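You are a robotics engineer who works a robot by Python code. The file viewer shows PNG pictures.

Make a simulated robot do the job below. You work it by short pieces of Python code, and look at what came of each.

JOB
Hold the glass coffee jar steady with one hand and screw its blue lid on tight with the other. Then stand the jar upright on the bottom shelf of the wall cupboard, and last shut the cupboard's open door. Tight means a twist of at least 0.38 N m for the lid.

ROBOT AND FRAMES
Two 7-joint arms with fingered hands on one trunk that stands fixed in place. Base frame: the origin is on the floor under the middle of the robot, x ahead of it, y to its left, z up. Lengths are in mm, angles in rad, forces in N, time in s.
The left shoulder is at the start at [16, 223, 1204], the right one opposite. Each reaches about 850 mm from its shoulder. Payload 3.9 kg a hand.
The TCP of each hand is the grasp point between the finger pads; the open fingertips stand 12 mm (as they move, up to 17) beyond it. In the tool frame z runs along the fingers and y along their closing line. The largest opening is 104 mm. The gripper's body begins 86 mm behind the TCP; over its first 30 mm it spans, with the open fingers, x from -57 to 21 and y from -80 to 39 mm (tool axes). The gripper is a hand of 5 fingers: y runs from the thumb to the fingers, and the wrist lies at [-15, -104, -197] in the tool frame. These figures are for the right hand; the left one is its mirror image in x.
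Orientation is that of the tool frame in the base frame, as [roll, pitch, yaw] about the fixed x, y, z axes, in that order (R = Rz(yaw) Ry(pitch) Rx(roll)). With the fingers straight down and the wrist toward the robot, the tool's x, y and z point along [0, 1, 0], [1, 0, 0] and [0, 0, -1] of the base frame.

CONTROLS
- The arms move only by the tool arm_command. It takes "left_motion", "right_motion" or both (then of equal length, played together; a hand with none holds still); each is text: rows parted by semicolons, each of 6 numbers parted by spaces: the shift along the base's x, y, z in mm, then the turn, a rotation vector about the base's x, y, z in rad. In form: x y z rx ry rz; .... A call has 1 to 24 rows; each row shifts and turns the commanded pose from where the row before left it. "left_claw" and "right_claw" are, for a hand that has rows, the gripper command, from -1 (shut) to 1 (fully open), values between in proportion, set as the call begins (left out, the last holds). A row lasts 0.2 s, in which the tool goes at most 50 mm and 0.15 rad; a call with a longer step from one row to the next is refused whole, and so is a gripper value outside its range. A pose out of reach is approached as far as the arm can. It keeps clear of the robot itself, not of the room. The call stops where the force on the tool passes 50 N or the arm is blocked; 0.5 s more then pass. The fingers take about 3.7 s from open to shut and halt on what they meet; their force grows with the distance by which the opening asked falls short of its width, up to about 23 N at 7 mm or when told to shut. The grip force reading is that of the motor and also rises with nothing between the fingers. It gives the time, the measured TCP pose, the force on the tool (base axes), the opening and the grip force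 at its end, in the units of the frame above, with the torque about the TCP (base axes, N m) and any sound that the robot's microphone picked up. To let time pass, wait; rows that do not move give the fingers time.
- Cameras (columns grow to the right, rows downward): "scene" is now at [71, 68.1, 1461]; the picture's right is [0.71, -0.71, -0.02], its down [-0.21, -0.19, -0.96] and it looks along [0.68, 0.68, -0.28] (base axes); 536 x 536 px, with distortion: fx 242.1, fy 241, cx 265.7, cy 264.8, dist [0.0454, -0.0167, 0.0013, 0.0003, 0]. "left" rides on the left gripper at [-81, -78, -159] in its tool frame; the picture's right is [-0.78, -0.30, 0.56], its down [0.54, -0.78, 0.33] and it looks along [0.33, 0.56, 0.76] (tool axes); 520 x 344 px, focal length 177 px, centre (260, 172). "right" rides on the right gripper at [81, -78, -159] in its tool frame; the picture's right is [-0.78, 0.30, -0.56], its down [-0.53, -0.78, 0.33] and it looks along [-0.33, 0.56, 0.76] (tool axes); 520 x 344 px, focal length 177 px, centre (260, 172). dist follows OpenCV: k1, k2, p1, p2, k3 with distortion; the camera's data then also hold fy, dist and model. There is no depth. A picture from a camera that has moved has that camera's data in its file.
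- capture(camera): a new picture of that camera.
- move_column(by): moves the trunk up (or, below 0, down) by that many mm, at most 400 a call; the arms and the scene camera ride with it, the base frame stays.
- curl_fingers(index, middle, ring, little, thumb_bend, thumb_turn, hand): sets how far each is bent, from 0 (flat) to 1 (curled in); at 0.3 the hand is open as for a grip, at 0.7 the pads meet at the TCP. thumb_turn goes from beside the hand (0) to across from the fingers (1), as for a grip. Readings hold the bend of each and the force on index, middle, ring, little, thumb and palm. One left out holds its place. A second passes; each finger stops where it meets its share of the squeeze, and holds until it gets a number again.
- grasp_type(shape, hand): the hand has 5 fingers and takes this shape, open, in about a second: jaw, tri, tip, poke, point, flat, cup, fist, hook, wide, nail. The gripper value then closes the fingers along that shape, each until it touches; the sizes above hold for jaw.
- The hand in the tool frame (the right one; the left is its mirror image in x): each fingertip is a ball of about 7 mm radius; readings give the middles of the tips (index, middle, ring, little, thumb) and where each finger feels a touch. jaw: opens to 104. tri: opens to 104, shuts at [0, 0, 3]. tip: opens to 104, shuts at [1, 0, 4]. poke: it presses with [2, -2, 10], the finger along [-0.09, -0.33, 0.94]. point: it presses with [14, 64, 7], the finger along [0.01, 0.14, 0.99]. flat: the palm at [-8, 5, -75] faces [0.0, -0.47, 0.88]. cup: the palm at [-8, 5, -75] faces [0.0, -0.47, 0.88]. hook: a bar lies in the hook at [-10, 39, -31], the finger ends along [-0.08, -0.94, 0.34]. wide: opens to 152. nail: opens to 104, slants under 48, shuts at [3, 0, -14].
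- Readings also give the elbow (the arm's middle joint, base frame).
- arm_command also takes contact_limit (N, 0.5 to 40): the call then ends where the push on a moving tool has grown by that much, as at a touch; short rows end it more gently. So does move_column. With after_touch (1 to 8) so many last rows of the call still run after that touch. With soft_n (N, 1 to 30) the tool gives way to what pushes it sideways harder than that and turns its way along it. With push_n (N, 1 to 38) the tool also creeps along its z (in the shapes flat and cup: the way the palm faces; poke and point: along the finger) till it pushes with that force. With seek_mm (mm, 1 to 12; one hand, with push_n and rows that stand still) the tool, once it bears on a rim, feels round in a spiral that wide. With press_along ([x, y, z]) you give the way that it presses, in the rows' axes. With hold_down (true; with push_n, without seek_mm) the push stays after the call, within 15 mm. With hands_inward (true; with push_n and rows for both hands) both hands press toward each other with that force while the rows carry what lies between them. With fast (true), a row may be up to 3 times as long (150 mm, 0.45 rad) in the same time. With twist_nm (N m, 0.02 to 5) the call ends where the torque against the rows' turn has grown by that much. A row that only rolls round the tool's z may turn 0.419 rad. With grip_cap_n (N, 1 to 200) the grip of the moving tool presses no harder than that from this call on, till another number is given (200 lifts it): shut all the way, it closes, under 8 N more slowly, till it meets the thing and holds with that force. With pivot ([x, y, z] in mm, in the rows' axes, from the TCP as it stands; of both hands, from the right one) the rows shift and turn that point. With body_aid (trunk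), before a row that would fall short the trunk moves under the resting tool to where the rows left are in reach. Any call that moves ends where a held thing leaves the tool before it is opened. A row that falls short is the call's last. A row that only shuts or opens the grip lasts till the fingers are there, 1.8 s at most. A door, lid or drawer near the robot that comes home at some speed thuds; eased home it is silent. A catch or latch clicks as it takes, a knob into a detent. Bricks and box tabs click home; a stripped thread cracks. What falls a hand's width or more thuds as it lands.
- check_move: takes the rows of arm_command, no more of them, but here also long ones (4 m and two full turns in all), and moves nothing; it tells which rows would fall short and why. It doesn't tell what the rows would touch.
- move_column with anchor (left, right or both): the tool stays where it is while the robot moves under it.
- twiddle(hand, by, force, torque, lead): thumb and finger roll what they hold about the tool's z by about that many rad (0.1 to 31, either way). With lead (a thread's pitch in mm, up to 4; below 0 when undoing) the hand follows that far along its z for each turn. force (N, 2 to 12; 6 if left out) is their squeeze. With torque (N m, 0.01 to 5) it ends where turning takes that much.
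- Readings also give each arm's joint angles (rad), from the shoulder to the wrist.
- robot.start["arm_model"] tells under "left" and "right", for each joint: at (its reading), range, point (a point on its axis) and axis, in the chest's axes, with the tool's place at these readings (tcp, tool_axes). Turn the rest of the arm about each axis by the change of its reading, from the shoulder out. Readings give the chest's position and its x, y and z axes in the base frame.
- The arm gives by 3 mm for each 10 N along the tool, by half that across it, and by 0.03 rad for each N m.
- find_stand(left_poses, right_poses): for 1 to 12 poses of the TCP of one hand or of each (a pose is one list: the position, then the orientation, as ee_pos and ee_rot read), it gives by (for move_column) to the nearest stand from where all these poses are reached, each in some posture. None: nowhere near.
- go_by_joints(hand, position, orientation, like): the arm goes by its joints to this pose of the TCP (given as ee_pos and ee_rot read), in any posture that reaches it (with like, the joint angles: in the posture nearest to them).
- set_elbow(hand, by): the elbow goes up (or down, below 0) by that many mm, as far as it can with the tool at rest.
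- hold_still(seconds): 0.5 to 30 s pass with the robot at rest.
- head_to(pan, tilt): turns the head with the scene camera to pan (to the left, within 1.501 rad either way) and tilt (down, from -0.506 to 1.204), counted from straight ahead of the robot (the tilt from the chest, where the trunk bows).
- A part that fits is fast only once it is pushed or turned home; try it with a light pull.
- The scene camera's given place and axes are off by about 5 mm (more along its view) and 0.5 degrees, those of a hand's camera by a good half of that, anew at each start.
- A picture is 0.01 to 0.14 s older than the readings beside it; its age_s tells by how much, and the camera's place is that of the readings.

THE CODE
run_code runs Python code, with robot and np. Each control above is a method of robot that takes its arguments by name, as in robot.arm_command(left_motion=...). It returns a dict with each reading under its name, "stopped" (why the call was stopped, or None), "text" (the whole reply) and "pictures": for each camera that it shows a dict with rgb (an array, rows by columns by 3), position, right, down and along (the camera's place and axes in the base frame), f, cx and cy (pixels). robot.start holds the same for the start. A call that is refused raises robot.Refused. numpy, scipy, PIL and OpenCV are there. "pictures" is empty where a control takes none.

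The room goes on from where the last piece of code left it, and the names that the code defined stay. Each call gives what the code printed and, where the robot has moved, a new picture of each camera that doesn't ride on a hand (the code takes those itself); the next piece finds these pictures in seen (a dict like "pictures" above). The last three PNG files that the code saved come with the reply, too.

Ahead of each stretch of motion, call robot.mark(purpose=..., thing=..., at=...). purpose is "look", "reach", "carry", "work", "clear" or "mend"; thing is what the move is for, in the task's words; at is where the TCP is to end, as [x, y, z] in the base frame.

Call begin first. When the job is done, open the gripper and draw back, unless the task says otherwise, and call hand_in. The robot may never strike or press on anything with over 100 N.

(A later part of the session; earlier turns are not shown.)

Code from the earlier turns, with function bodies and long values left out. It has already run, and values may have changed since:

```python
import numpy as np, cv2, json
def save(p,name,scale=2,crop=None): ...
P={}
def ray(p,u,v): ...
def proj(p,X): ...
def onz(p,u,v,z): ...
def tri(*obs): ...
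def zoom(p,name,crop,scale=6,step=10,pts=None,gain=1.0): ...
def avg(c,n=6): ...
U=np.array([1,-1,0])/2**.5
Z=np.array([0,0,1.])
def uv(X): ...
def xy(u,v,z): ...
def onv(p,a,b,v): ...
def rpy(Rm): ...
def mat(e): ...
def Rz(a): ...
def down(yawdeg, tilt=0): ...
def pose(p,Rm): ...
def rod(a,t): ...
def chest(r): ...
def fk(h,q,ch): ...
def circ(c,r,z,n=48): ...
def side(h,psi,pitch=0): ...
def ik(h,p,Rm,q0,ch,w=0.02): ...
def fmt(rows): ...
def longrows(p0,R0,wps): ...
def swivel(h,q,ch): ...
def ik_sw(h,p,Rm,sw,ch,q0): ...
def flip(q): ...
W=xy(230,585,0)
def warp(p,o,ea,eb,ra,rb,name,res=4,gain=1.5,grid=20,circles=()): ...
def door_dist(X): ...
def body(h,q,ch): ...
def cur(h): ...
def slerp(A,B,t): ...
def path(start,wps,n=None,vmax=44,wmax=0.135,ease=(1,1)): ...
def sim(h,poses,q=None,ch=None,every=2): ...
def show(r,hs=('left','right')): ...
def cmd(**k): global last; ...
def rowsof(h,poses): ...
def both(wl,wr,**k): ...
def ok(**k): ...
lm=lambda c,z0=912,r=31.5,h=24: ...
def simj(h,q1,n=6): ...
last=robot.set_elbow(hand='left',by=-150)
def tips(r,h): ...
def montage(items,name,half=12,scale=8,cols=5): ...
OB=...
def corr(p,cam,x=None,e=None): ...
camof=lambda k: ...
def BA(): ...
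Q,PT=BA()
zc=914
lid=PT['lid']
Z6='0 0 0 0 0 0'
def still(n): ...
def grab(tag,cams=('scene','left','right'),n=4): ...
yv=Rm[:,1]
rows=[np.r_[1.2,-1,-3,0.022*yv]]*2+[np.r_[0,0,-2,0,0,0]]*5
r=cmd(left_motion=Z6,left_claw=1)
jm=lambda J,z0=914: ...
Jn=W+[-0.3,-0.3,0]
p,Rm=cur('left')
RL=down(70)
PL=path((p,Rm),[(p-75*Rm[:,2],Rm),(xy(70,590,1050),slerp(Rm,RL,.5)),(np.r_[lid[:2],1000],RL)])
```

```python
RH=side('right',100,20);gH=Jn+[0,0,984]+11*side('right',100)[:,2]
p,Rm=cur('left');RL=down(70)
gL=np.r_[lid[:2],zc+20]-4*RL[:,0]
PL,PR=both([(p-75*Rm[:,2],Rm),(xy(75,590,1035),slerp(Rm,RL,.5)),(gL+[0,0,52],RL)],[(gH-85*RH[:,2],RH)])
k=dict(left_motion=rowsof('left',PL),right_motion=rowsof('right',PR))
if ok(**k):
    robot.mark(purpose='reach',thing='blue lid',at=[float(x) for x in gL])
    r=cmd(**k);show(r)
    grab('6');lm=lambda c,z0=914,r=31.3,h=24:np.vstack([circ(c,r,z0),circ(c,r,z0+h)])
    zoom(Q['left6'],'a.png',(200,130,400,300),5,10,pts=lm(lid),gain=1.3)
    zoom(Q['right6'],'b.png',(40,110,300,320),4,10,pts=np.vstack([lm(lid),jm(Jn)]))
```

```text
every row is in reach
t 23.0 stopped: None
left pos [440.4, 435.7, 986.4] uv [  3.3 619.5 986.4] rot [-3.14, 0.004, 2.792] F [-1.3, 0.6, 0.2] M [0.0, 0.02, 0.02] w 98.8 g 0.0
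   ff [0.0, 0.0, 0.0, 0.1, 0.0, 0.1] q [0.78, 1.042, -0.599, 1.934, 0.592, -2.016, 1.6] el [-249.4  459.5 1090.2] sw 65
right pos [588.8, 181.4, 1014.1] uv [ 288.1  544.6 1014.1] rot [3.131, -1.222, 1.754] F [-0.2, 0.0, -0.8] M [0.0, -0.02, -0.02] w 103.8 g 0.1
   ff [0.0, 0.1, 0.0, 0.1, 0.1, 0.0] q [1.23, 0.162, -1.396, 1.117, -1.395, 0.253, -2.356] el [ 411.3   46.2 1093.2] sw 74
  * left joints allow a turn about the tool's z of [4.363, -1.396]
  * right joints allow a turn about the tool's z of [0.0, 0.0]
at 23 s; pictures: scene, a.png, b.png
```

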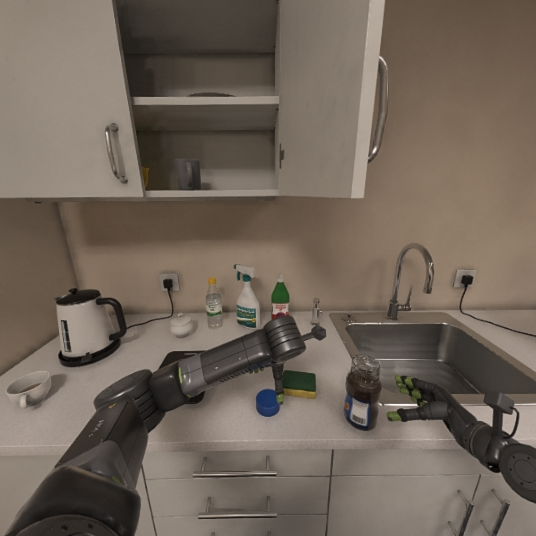

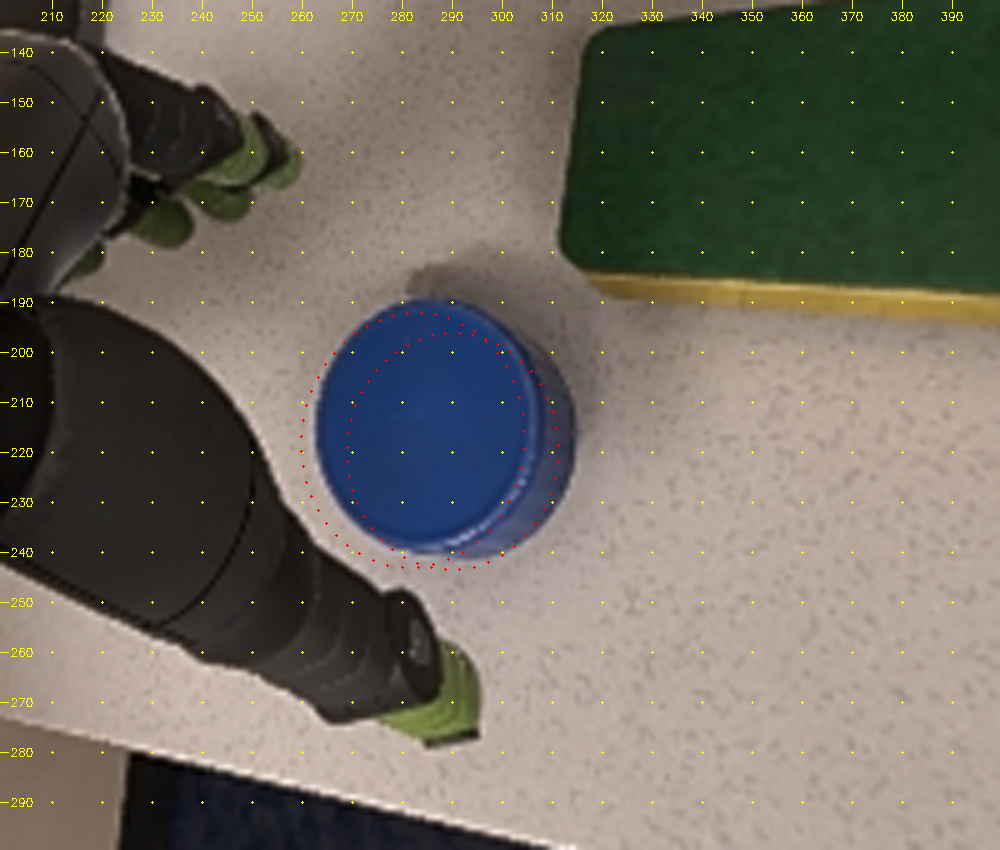

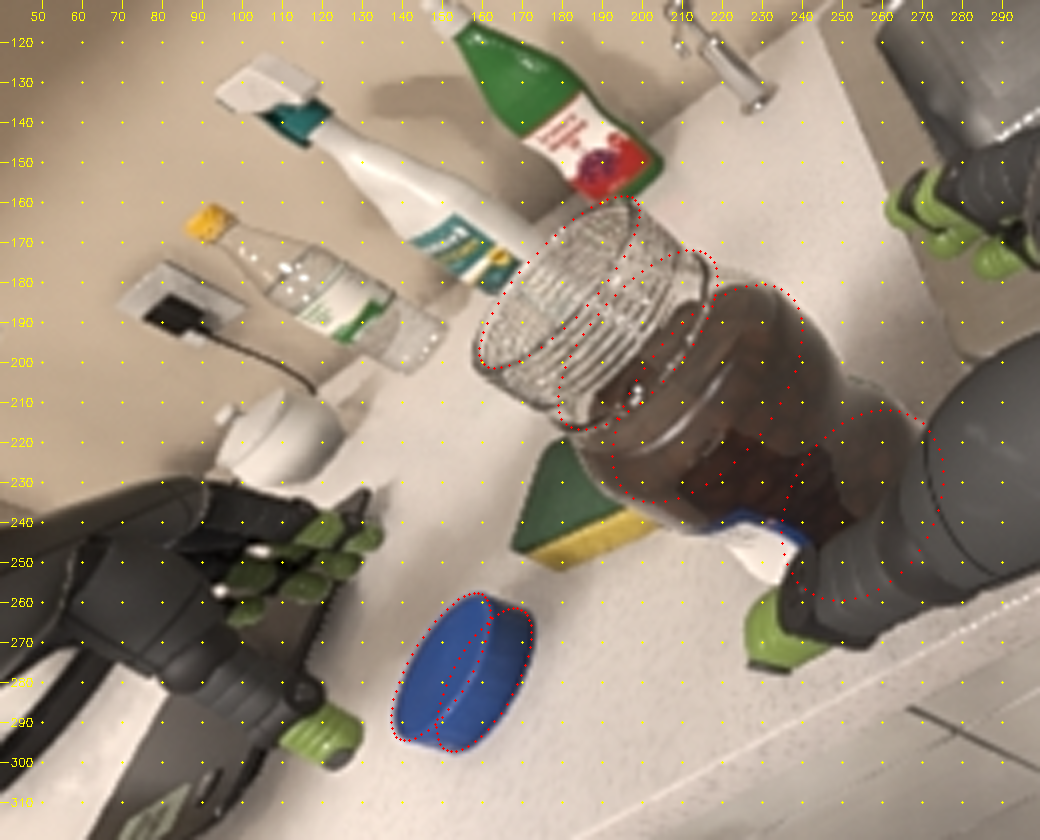

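```python
def off(k,X,d): return tuple(proj(Q[k],X)[0]+d)
OB['lid']['left6']=off('left6',lid,(3.2,-3.0));OB['lid']['right6']=off('right6',lid,(0,0))
M=W+[0,0,1073]
OB['mouthW']={'left5':off('left5',M,(0,0.2)),'right5':off('right5',M,(-0.5,0.2)),'scene5':off('scene5',M,(0,-0.2)),'right6':off('right6',Jn+[0,0,1073],(-0.7,0.7))}
M0=np.array([669,548,1073.])
OB['mouthJ']={'left2':off('left2',M0,(0,-0.2)),'right2':(148.3,148),'scene2':(290.3,307.7)}
OB['spFL']['left6']=(320,188.5);OB['spFL']['right6']=(179,252.3)
T6=np.vstack([tips(last,'left'),tips(last,'right')])
print(proj(Q['right6'],T6[:5]).round(1).tolist())
print(Q['left6']['position'],P['left6']['position'],cur('left')[1].T@(P['left6']['position']-cur('left')[0]))
Q,PT=BA();lid=PT['lid']
zoom(Q['right6'],'b.png',(80,220,190,315),9,10,pts=np.vstack([lm(lid),T6]))
zoom(Q['left6'],'a.png',(200,130,400,300),5,10,pts=np.vstack([lm(lid),T6[:5]]),gain=1.3)
```

```text
[[133.3, 242.9], [127.2, 250.0], [119.0, 255.4], [103.4, 260.9], [126.1, 293.0]]
[ 489.949  340.939 1142.864] [ 491.3  334.1 1145.1] [ -83.255  -78.273 -158.244]
scene [-1.3  3.1  0.8] [-0.05  0.2   0.04]
left [-4.3 -1.8  7.9] [-0.16  0.04 -0.09]
right [ 1.1 -0.4  6.1] [-0.09 -0.13 -0.07]
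gtip [ 783.   697.3 1130.3] [  60.6 1046.7 1130.3] [ 0.1 -0.6 -0.1  0.2 -0.   0.1 -0.   0.1]
labTR [658.9 512.6 993.1] [103.5 828.4 993.1] [-0.2 -0.1  0.   0.6  0.4 -0.2]
labTL [629.5 532.4 995.7] [ 68.7 821.6 995.7] [-0.1  0.3 -0.2 -0.4  0.3 -0.3 -0.2  0.1]
ball [ 886.1  588.4 1016.2] [ 210.5 1042.7 1016.2] [-0.2 -0.1 -0.  -0.1  0.1  0.2]
ycap [ 571.3  880.5 1117.4] [-218.6 1026.6 1117.4] [-0.  -0.2 -0.   0.1  0.   0.1]
knob [444.3 925.3 999. ] [-340.1  968.5  999. ] [-0.1  0.3 -0.5  0.2 -0.1 -0.   0.3  0.1]
lid [438.5 439.1 923.2] [ -0.4 620.5 923.2] [-0.  -0.3  0.2 -0.5 -0.1 -0.3 -0.5  0.6  0.4  0.1]
drain [1008.4  224.1  743.8] [554.6 871.5 743.8] [-0.3  0.1 -0.5 -0.   0.2  0.2  0.2  0.1]
plug [1410.6  165.9 1075.7] [ 880.1 1114.8 1075.7] [ 0.4  0.1 -0.   0.2 -0.2  0.2 -0.1 -0.5]
sinkc [645.2 228.3 918. ] [294.8 617.7 918. ] [ 0.5 -1.1  1.   0.4 -0.5 -0.5  0.6  0.8 -0.  -0.2]
spFR [545.1 364.1 911.7] [128.  642.9 911.7] [-0.3  0.2  0.3  0.2 -0.3 -0.5 -0.1  0.1]
spFL [493.1 434.5 913. ] [ 41.5 655.9 913. ] [ 0.3  0.9  0.1 -0.1 -0.3  0.2  0.1 -0.3 -0.5 -0.3]
plugL [ 488.  1112.  1070.7] [-441.3 1131.4 1070.7] [ 0.  -0.   0.1  0.2  0.  -0.1]
mouthW [ 576.8  251.6 1071.7] [ 229.9  585.8 1071.7] [ 0.  -0.   0.   0.1 -0.1  0.1  0.  -0. ]
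mouthJ [ 671.2  549.9 1071.4] [  85.8  863.5 1071.4] [-0.  -0.1 -0.1 -0.1  0.3  0.3]
[ 0.4 -0.8 -0.3 -0.3  0.1 -0.5  0.   0.7 -0.4  0.4 -0.1 -0.2 -0.3  0.3  0.1 -0.1 -0.4  0.   0.  -0.3  0.   0.1]
at 23 s; pictures: b.png, a.png
```

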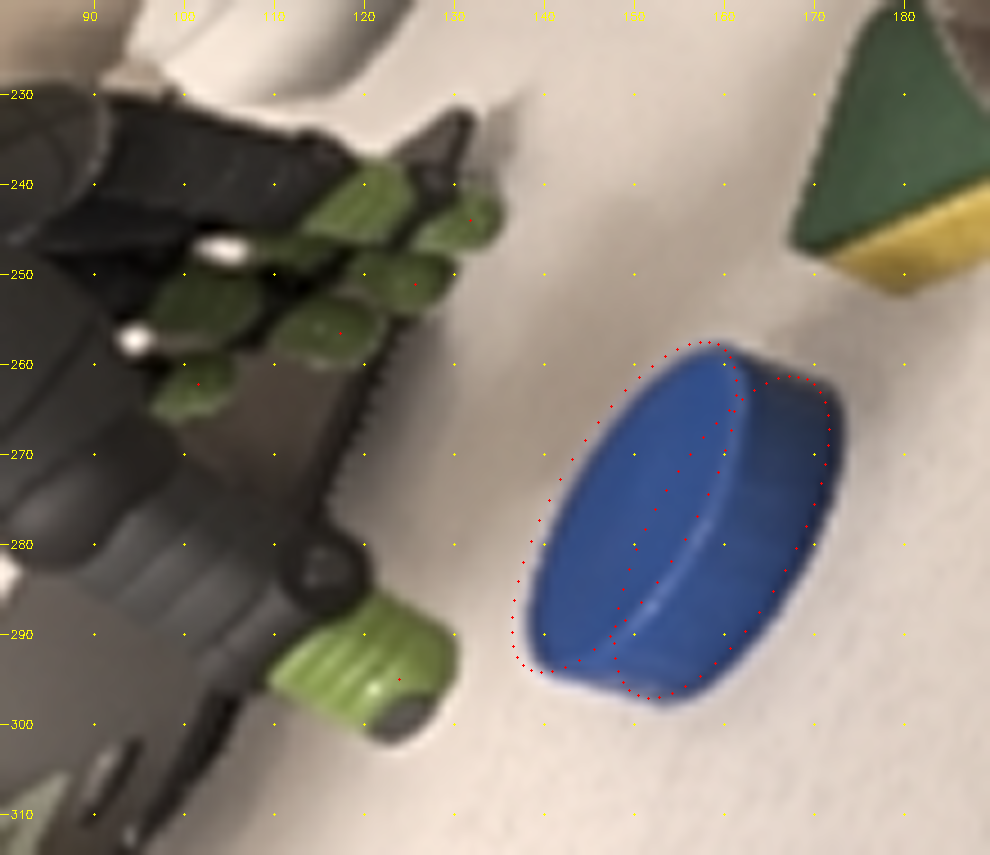

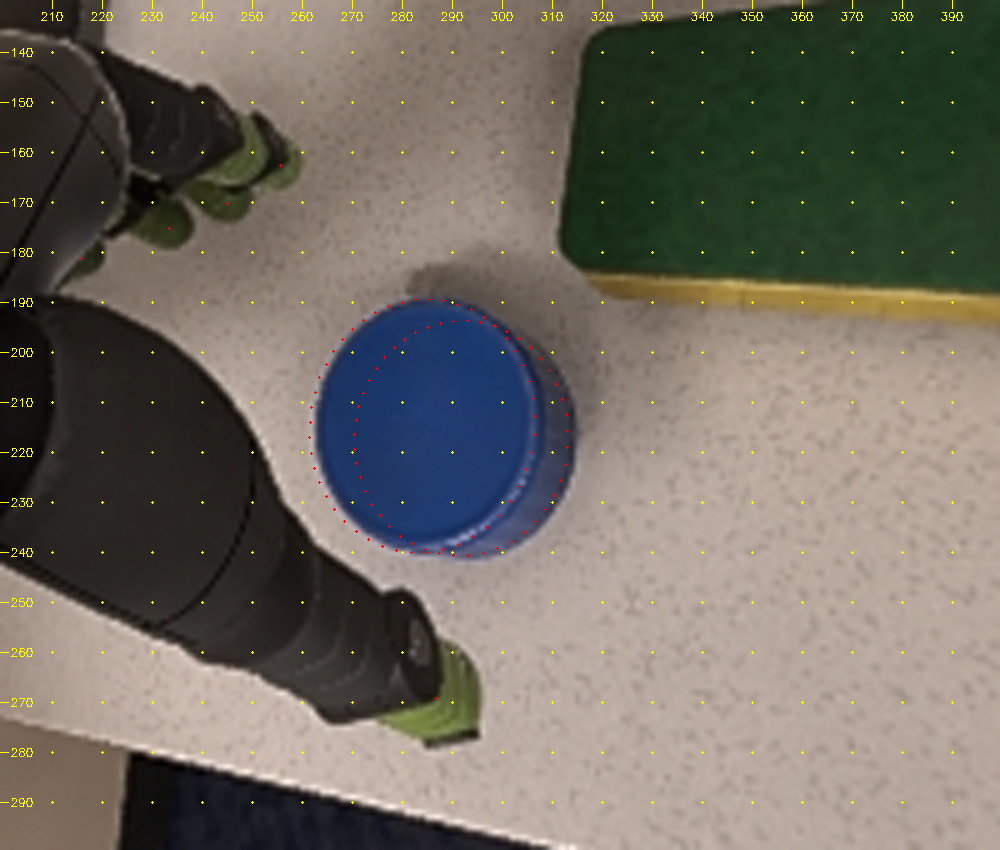

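```python
zc=911.5;lid=np.array([438.8,439.5,923.]);Jn=np.array([576.8,251.6,0])
gL=np.r_[lid[:2],928.5]-4*RL[:,0];gH=Jn+[0,0,982]+12*side('right',100)[:,2]
PL,PR=both([(gL+[0,0,35],RL),(gL,RL)],[(gH-60*RH[:,2],RH),(gH,RH)],vmax=22)
k=dict(left_motion=rowsof('left',PL),right_motion=rowsof('right',PR))
if ok(**k):
    robot.mark(purpose='reach',thing='blue lid and glass coffee jar',at=[float(x) for x in gL])
    r=cmd(**k,left_claw=0.7);show(r)
    if max(r['left_finger forces']+r['right_finger forces'])<1.5 and not r['stopped']:
        r=cmd(left_motion=Z6,right_motion=Z6,left_claw=-1,right_claw=-1);show(r);print(r['left_fingertips'],r['right_fingertips'])
    grab('7')
    jm=lambda J,z0=zc:np.vstack([circ(J,38.5,z0+10),circ(J,39.5,z0+102),circ(J,31,z0+133),circ(J,29.3,z0+160)])
    lm=lambda c,z0=zc,r=31.3,h=24:np.vstack([circ(c,r,z0),circ(c,r,z0+h)])
    zoom(Q['left7'],'a.png',(180,120,380,300),5,10,pts=lm(lid),gain=1.3)
    zoom(Q['right7'],'b.png',(100,100,340,344),4,10,pts=np.vstack([lm(lid),jm(Jn)]))
    zoom(Q['scene7'],'c.png',(240,330,440,450),5,10,pts=np.vstack([lm(lid),jm(Jn)]),gain=1.4)
```

```text
every row is in reach
t 24.6 stopped: None
left pos [444.0, 438.1, 929.8] uv [  4.2 623.7 929.8] rot [3.139, -0.004, 2.794] F [-0.2, 0.2, -0.3] M [-0.02, 0.02, 0.01] w 89.4 g 0.1
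   ff [0.0, 0.0, 0.0, 0.0, 0.1, 0.0] q [0.688, 1.037, -0.658, 1.888, 0.536, -1.892, 1.66] el [-256.4  452.3 1076.4] sw 68
right pos [574.7, 264.7, 979.6] uv [219.2 593.5 979.6] rot [3.136, -1.222, 1.75] F [0.5, -0.2, -0.4] M [-0.01, -0.02, 0.02] w 103.9 g 0.1
   ff [0.1, 0.0, 0.0, 0.0, 0.0, 0.0] q [1.176, -0.08, -1.396, 0.881, -1.414, 0.201, -2.417] el [ 346.    98.2 1076.1] sw 69
  * left joints allow a turn about the tool's z of [4.363, -1.396]
  * right joints allow a turn about the tool's z of [0.0, 0.0]
t 27.1 stopped: None
left pos [444.2, 438.6, 929.3] uv [  4.  624.2 929.3] rot [3.139, -0.004, 2.794] F [0.4, -0.4, 0.0] M [0.06, 0.03, 0.02] w 53.4 g 23.1
   ff [12.3, 7.4, 1.7, 0.0, 21.5, 0.1] q [0.688, 1.037, -0.658, 1.888, 0.536, -1.89, 1.658] el [-256.4  452.3 1076.4] sw 68
right pos [574.0, 265.0, 981.2] uv [218.5 593.3 981.2] rot [3.126, -1.222, 1.759] F [0.3, -0.4, -0.2] M [0.05, -0.09, -0.02] w 57.5 g 23.1
   ff [16.2, 6.0, 2.8, 1.7, 26.6, 0.1] q [1.178, -0.079, -1.407, 0.888, -1.421, 0.192, -2.403] el [ 348.3   98.3 1077.7] sw 70
  * left_mean force [-0.12, 0.05, 0.08]
  * left_touch [[-5.3, 29.1, 3.2], [9.5, 30.3, 4.1], [24.3, 23.9, 0.3], None, [-0.1, -34.0, 3.5]]
  * right_mean force [-0.05, 0.13, 0.02]
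  * right_touch [[7.8, 38.3, -17.0], [-11.3, 30.5, 3.1], [-28.6, 37.0, -1.3], [-43.1, 35.2, -19.0], [1.4, -38.2, -20.3]]
  * left joints allow a turn about the tool's z of [4.363, -1.396]
  * right joints allow a turn about the tool's z of [0.0, 0.0]
[[-5.4, 32.7, 3.9], [11.3, 34.1, 3.7], [26.7, 27.8, -0.2], [41.6, 39.9, -11.8], [-1.4, -38.6, 3.5]] [[4.6, 34.6, 3.2], [-11.3, 36.0, 4.6], [-27.6, 40.5, -0.1], [-43.2, 41.9, -12.1], [-0.2, -38.1, 1.6]]
at 27 s; pictures: scene, a.png, b.png, c.png
```

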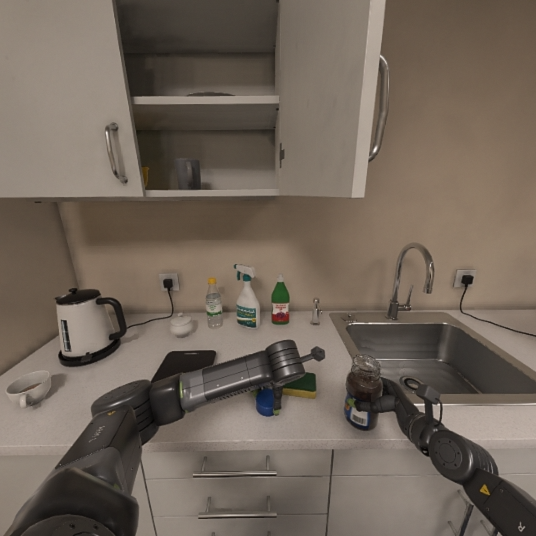

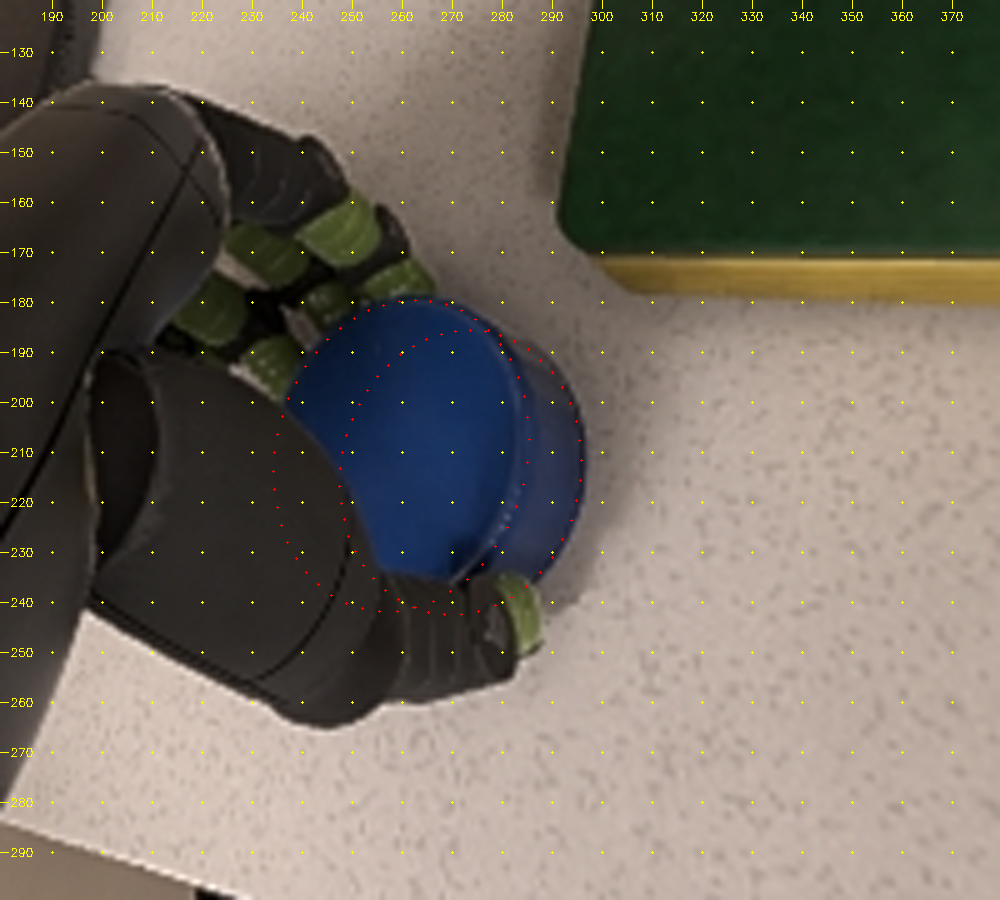

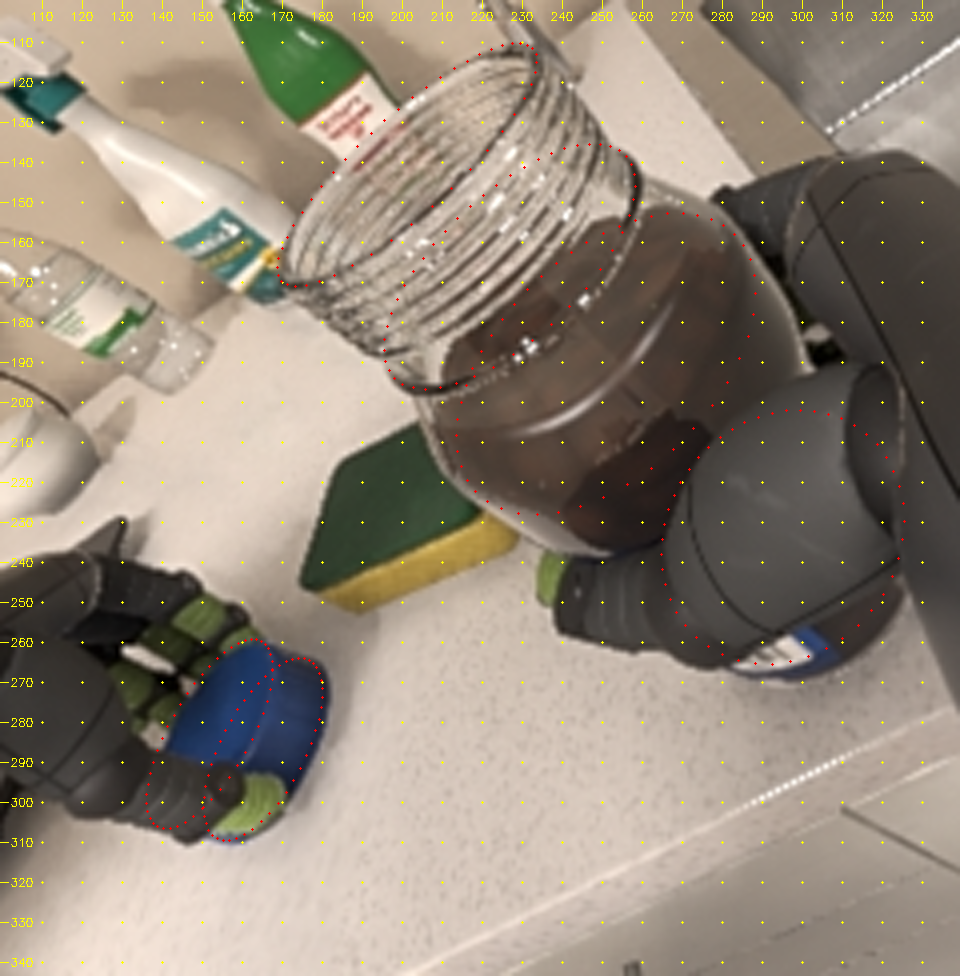

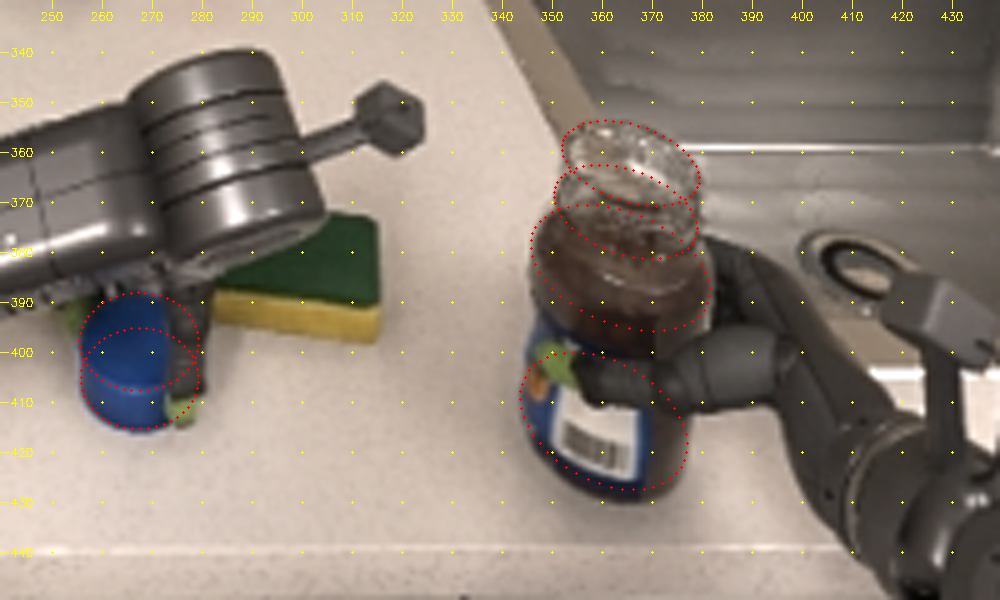

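```python
p,Rm=cur('left');LT=Rm.T@(np.r_[lid[:2],zc]-p);print(LT)
zm=1071.7;RL=down(70)
tgt=np.r_[Jn[:2],zm+9]-RL@LT
robot.mark(purpose='carry',thing='blue lid',at=[float(x) for x in tgt-[0,0,22]])
PL=path((p,Rm),[(p+[0,0,50],Rm),(xy(60,615,1085),RL),(xy(150,600,1122),RL),(tgt+[0,0,16]-8*U,RL),(tgt,RL)],vmax=38)
sim('left',PL,every=3)
k=dict(left_motion=rowsof('left',PL))
def lidpts(r=None,dz=0):
    p,Rm=cur('left');return np.vstack([circ(LT,31.3,LT[2]),circ(LT,31.3,LT[2]-24)])@Rm.T+p
def look3(tag):
    grab(tag);pts=np.vstack([lidpts(),jm(Jn)[96:]])
    zoom(Q['left'+tag],'a.png',(210,150,340,280),7,10,pts=pts,gain=1.4)
    zoom(Q['right'+tag],'b.png',(100,40,290,230),5,10,pts=pts)
    zoom(Q['scene'+tag],'c.png',(320,310,420,410),8,10,pts=pts,gain=1.4)
if ok(**k):
    r=cmd(**k);show(r);look3('8');p,Rm=cur('left');print(p+Rm@LT)
```

```text
[ 5.312 -1.039 17.819]
0 [  4. 624. 945.] wr [  36.  523. 1142.] el [-253.  457. 1077.] [ 0.73  1.03 -0.65  1.89  0.55 -1.93  1.64] sw 67 err 0.0 door 268.0 low 930.0
3 [  25.  621. 1042.] wr [  56.  520. 1239.] el [-238.  486. 1172.] [ 1.36  1.11 -1.16  1.88  0.88 -1.99  1.75] sw 78 err 0.0 door 169.0 low 1027.0
6 [ 103.  608. 1111.] wr [ 133.  507. 1308.] el [-164.  496. 1253.] [ 1.82  0.88 -1.56  1.68  1.11 -1.99  1.85] sw 88 err 0.0 door 93.0 low 1096.0
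9 [ 206.  591. 1119.] wr [ 237.  490. 1316.] el [ -63.  482. 1269.] [ 1.83  0.56 -1.59  1.38  1.12 -1.97  1.87] sw 92 err 0.0 door 110.0 low 1104.0
11 [ 234.  589. 1098.] wr [ 265.  488. 1296.] el [ -36.  475. 1260.] [ 1.79  0.48 -1.6   1.29  1.11 -1.93  1.88] sw 93 err 0.0 door 132.0 low 1084.0
every row is in reach
t 29.9 stopped: None
left pos [582.2, 250.5, 1098.3] uv [ 234.5  588.8 1098.3] rot [-3.138, 0.001, 2.788] F [-0.1, -1.1, 0.3] M [0.0, 0.01, 0.02] w 53.4 g 22.6
   ff [12.0, 7.6, 2.1, 0.0, 21.7, 0.0] q [1.899, 0.487, -1.785, 1.307, 1.25, -1.831, 1.925] el [ -40.5  467.5 1286.1] sw 102
right pos [573.9, 265.3, 980.9] uv [218.2 593.4 980.9] rot [3.127, -1.219, 1.76] F [0.9, -0.8, 0.0] M [-0.04, -0.14, 0.01] w 57.4 g 23.3
   ff [15.5, 5.8, 2.7, 5.4, 27.0, 0.0] q [1.187, -0.08, -1.417, 0.888, -1.426, 0.187, -2.388] el [ 349.2   99.2 1077.6] sw 71
  * left_touch [[-5.5, 28.4, 4.4], [10.0, 30.7, 3.6], [23.5, 23.4, -0.1], None, [1.1, -34.0, 2.6]]
  * right_touch [[7.7, 38.5, -17.1], [-12.6, 31.2, 2.3], [-28.6, 35.7, -1.3], [-43.2, 34.1, -18.8], [1.9, -38.7, -19.9]]
  * left joints allow a turn about the tool's z of [3.142, -0.873]
[ 576.851  251.298 1080.48 ]
at 30 s; pictures: scene, a.png, b.png, c.png
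```

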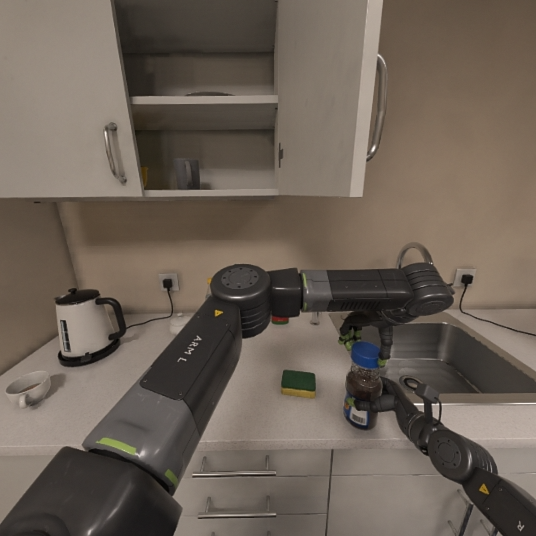

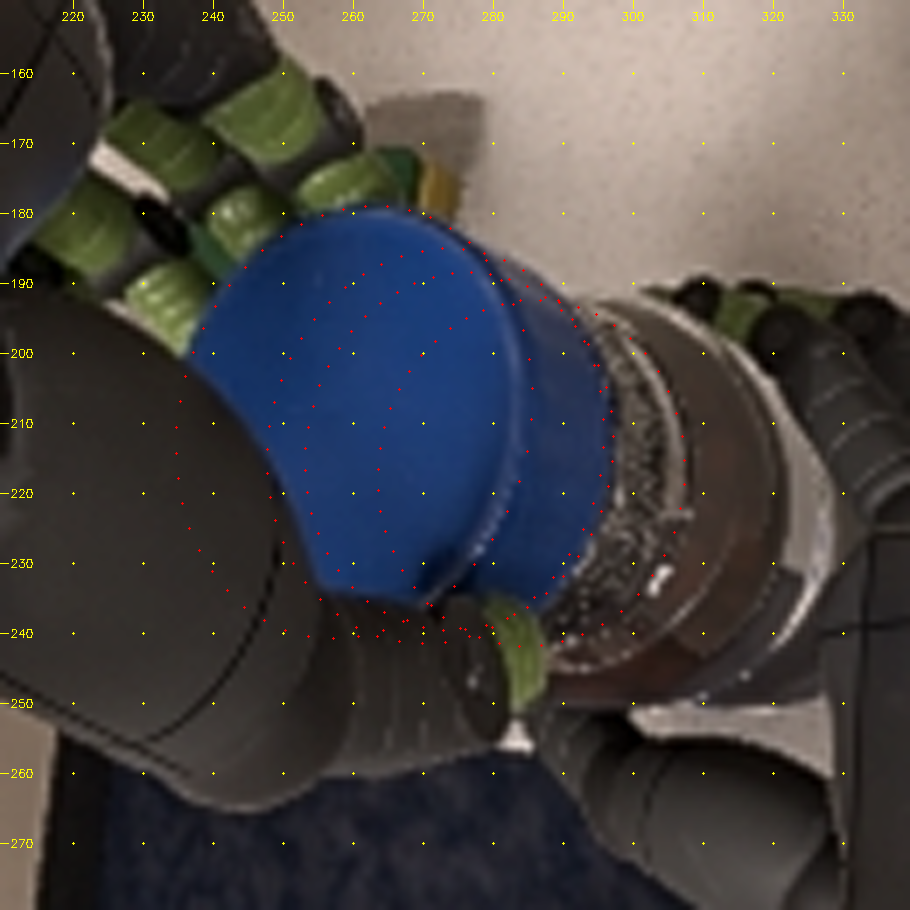

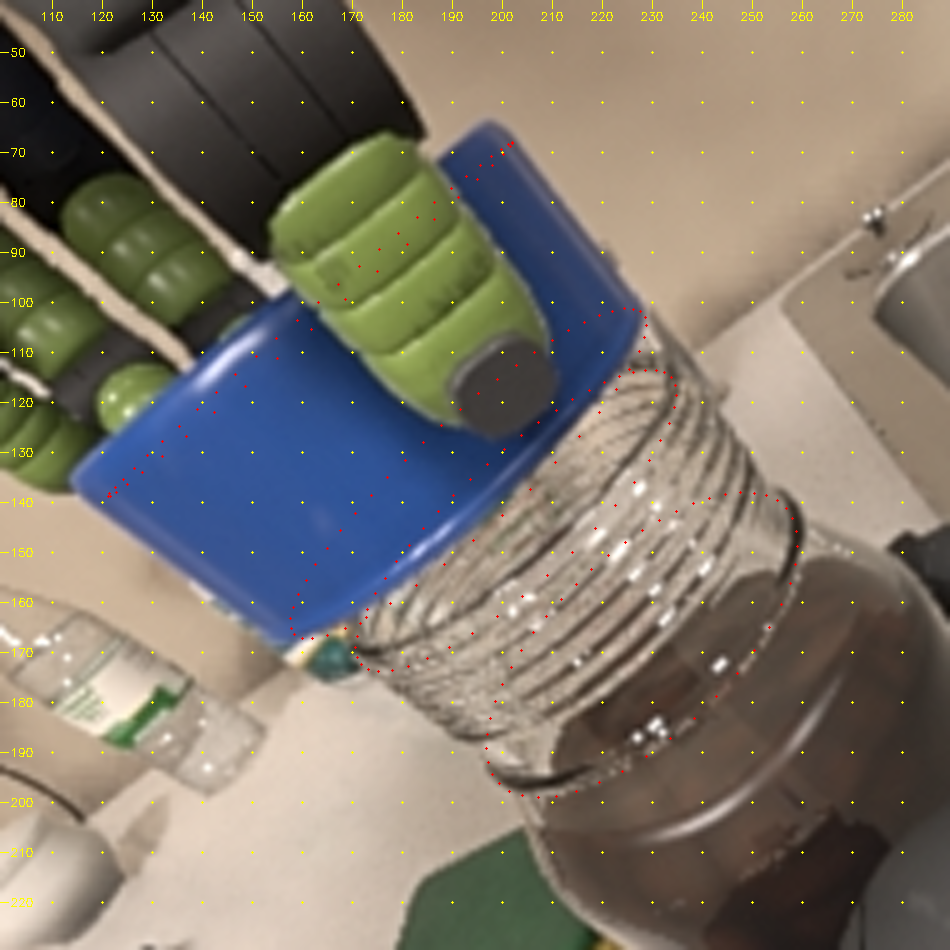

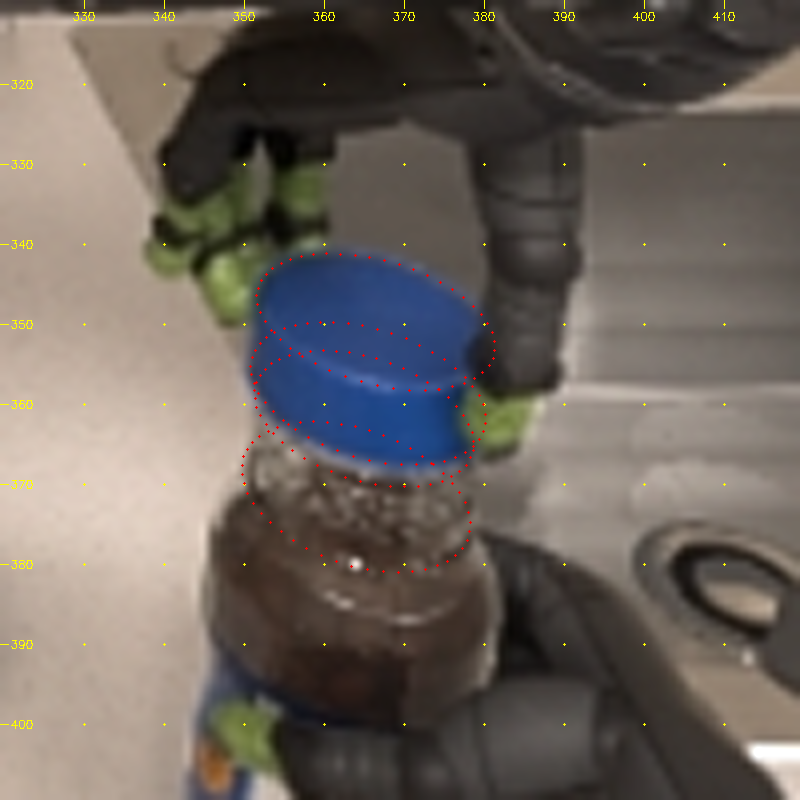

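```python
def views(tag,zr=(1010,1125)):
    for c,n in (('right','a.png'),('scene','b.png'),('left','c.png')):
        p=Q[c+tag];d=Jn-p['position'];d[2]=0;d/=np.linalg.norm(d);print(c,'right dir',np.cross(d,Z))
        if c=='left':
            o=Jn+[0,0,1060];a=o-p['position'];a/=np.linalg.norm(a);e=np.cross(d,Z)
            warp(p,o,e,np.cross(e,a),(-55,55),(-75,60),n,res=7,gain=1.5,grid=10)
        else: warp(p,Jn,np.cross(d,Z),Z,(-55,55),zr,n,res=8,gain=1.1 if c=='right' else 1.4,grid=10)
views('8')
```

```text
right right dir [ 0.905 -0.426  0.   ]
scene right dir [ 0.337 -0.942  0.   ]
left right dir [ 0.879  0.477 -0.   ]
at 30 s; pictures: a.png, b.png, c.png
```

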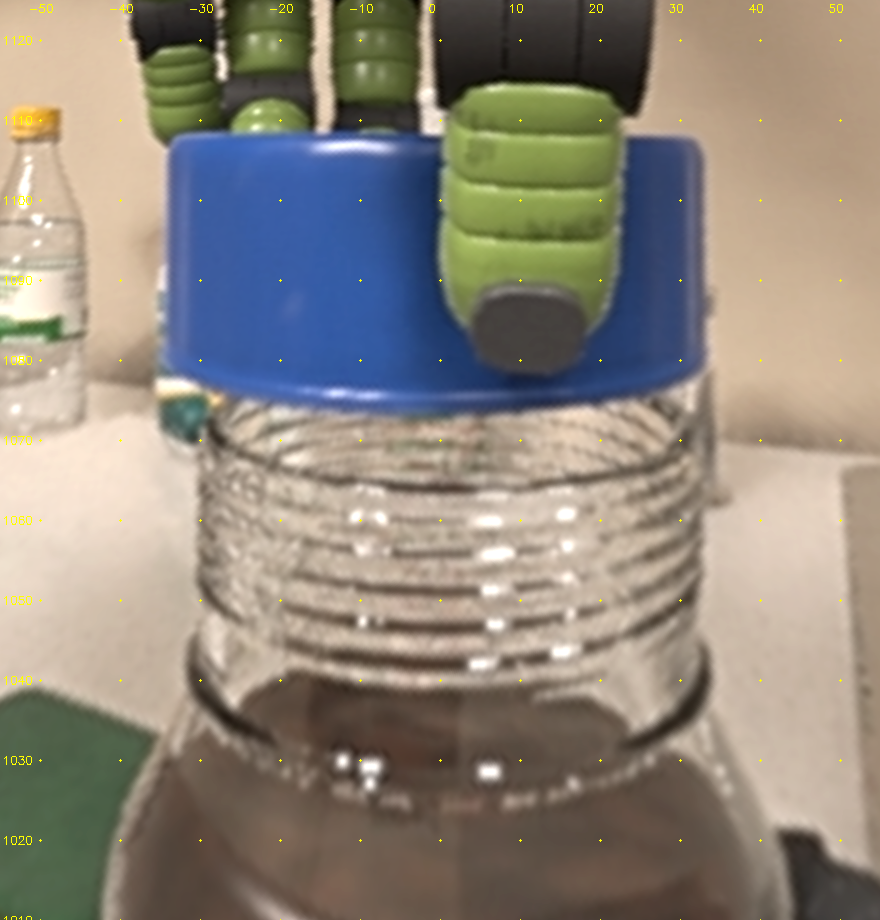

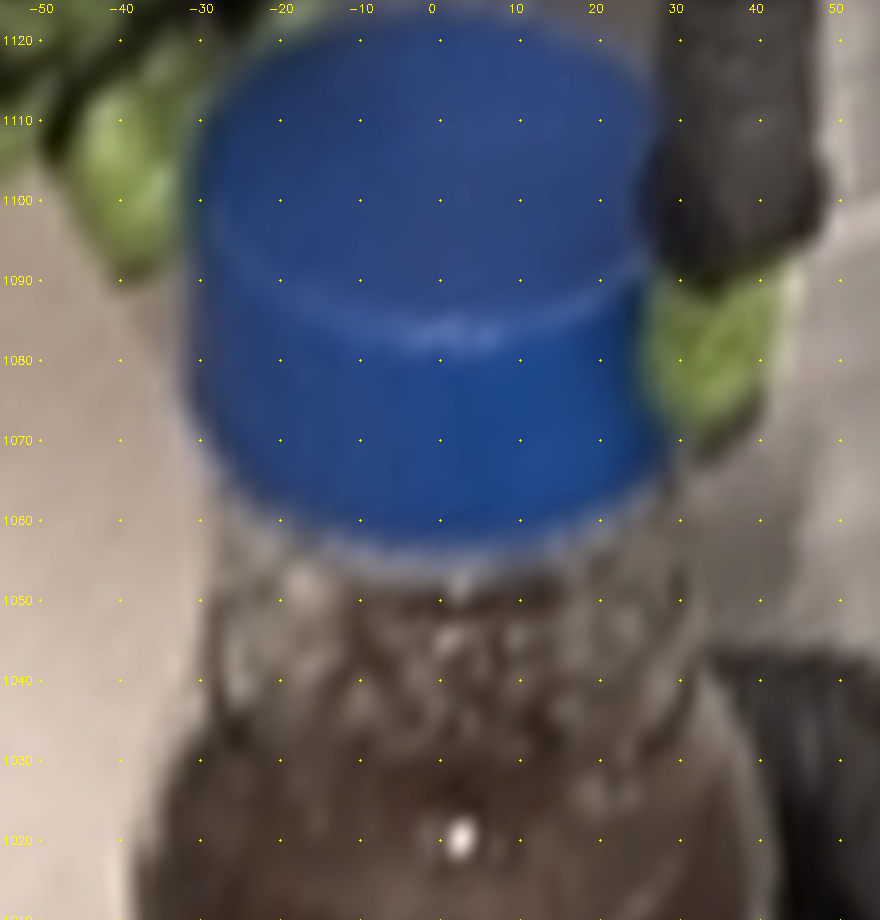

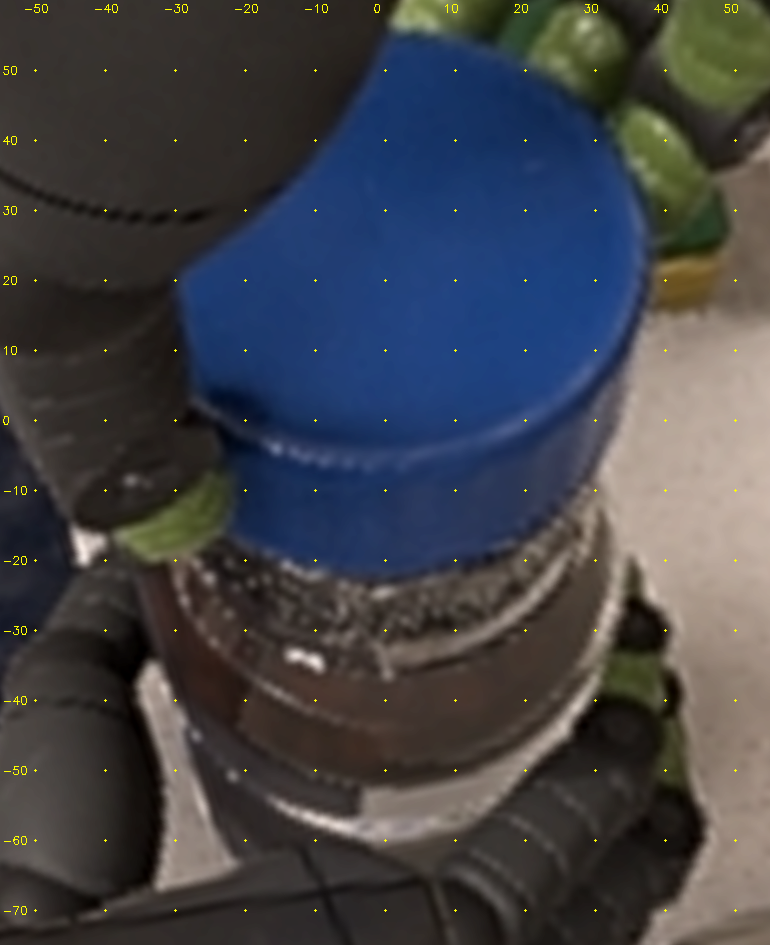

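```python
rows=[[1.5,-1,-3,0,0,0]]+[[0,0,-3,0,0,0]]*9
r=cmd(left_motion=fmt(rows),contact_limit=4);show(r);grab('9');views('9');p,Rm=cur('left');print(p+Rm@LT)
```

```text
t 32.7 stopped: stopped in row 10 (left hand): the force on the tool changed by as much as was asked; the commanded pose now lies on the row's line, as far along as the tool got
left pos [580.8, 249.2, 1070.5] uv [ 234.5  586.9 1070.5] rot [-3.141, 0.001, 2.79] F [-0.7, 0.7, -0.4] M [0.04, -0.05, 0.05] w 52.6 g 23.3
   ff [12.2, 8.9, 1.9, 0.0, 21.7, 0.0] q [1.85, 0.49, -1.789, 1.325, 1.222, -1.808, 1.963] el [ -39.2  469.  1276. ] sw 102
right pos [573.4, 265.4, 981.1] uv [217.8 593.1 981.1] rot [3.127, -1.219, 1.758] F [-0.8, 0.0, -0.5] M [0.01, 0.03, -0.09] w 57.4 g 22.8
   ff [15.2, 5.7, 2.8, 3.6, 27.4, 0.1] q [1.189, -0.079, -1.422, 0.89, -1.429, 0.183, -2.379] el [ 347.3   98.9 1081. ] sw 71
  * left_touch [[-5.3, 28.3, 3.7], [8.7, 29.5, 4.2], [24.3, 24.4, -0.6], None, [1.4, -33.9, 3.5]]
  * right_touch [[7.5, 38.0, -17.0], [-12.4, 31.5, 2.6], [-29.0, 36.1, -1.5], [-43.5, 34.4, -18.8], [1.1, -38.6, -20.2]]
  * left joints allow a turn about the tool's z of [3.142, -0.873]
  * stopped in row 10 (left hand) the force on the tool changed by as much as was asked; the commanded pose now lies on the row's line, as far along as the tool got
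right right dir [ 0.9   -0.435  0.   ]
scene right dir [ 0.336 -0.942  0.   ]
left right dir [ 0.878  0.479 -0.   ]
[ 575.468  250.038 1052.677]
at 33 s; pictures: scene, a.png, b.png, c.png
```

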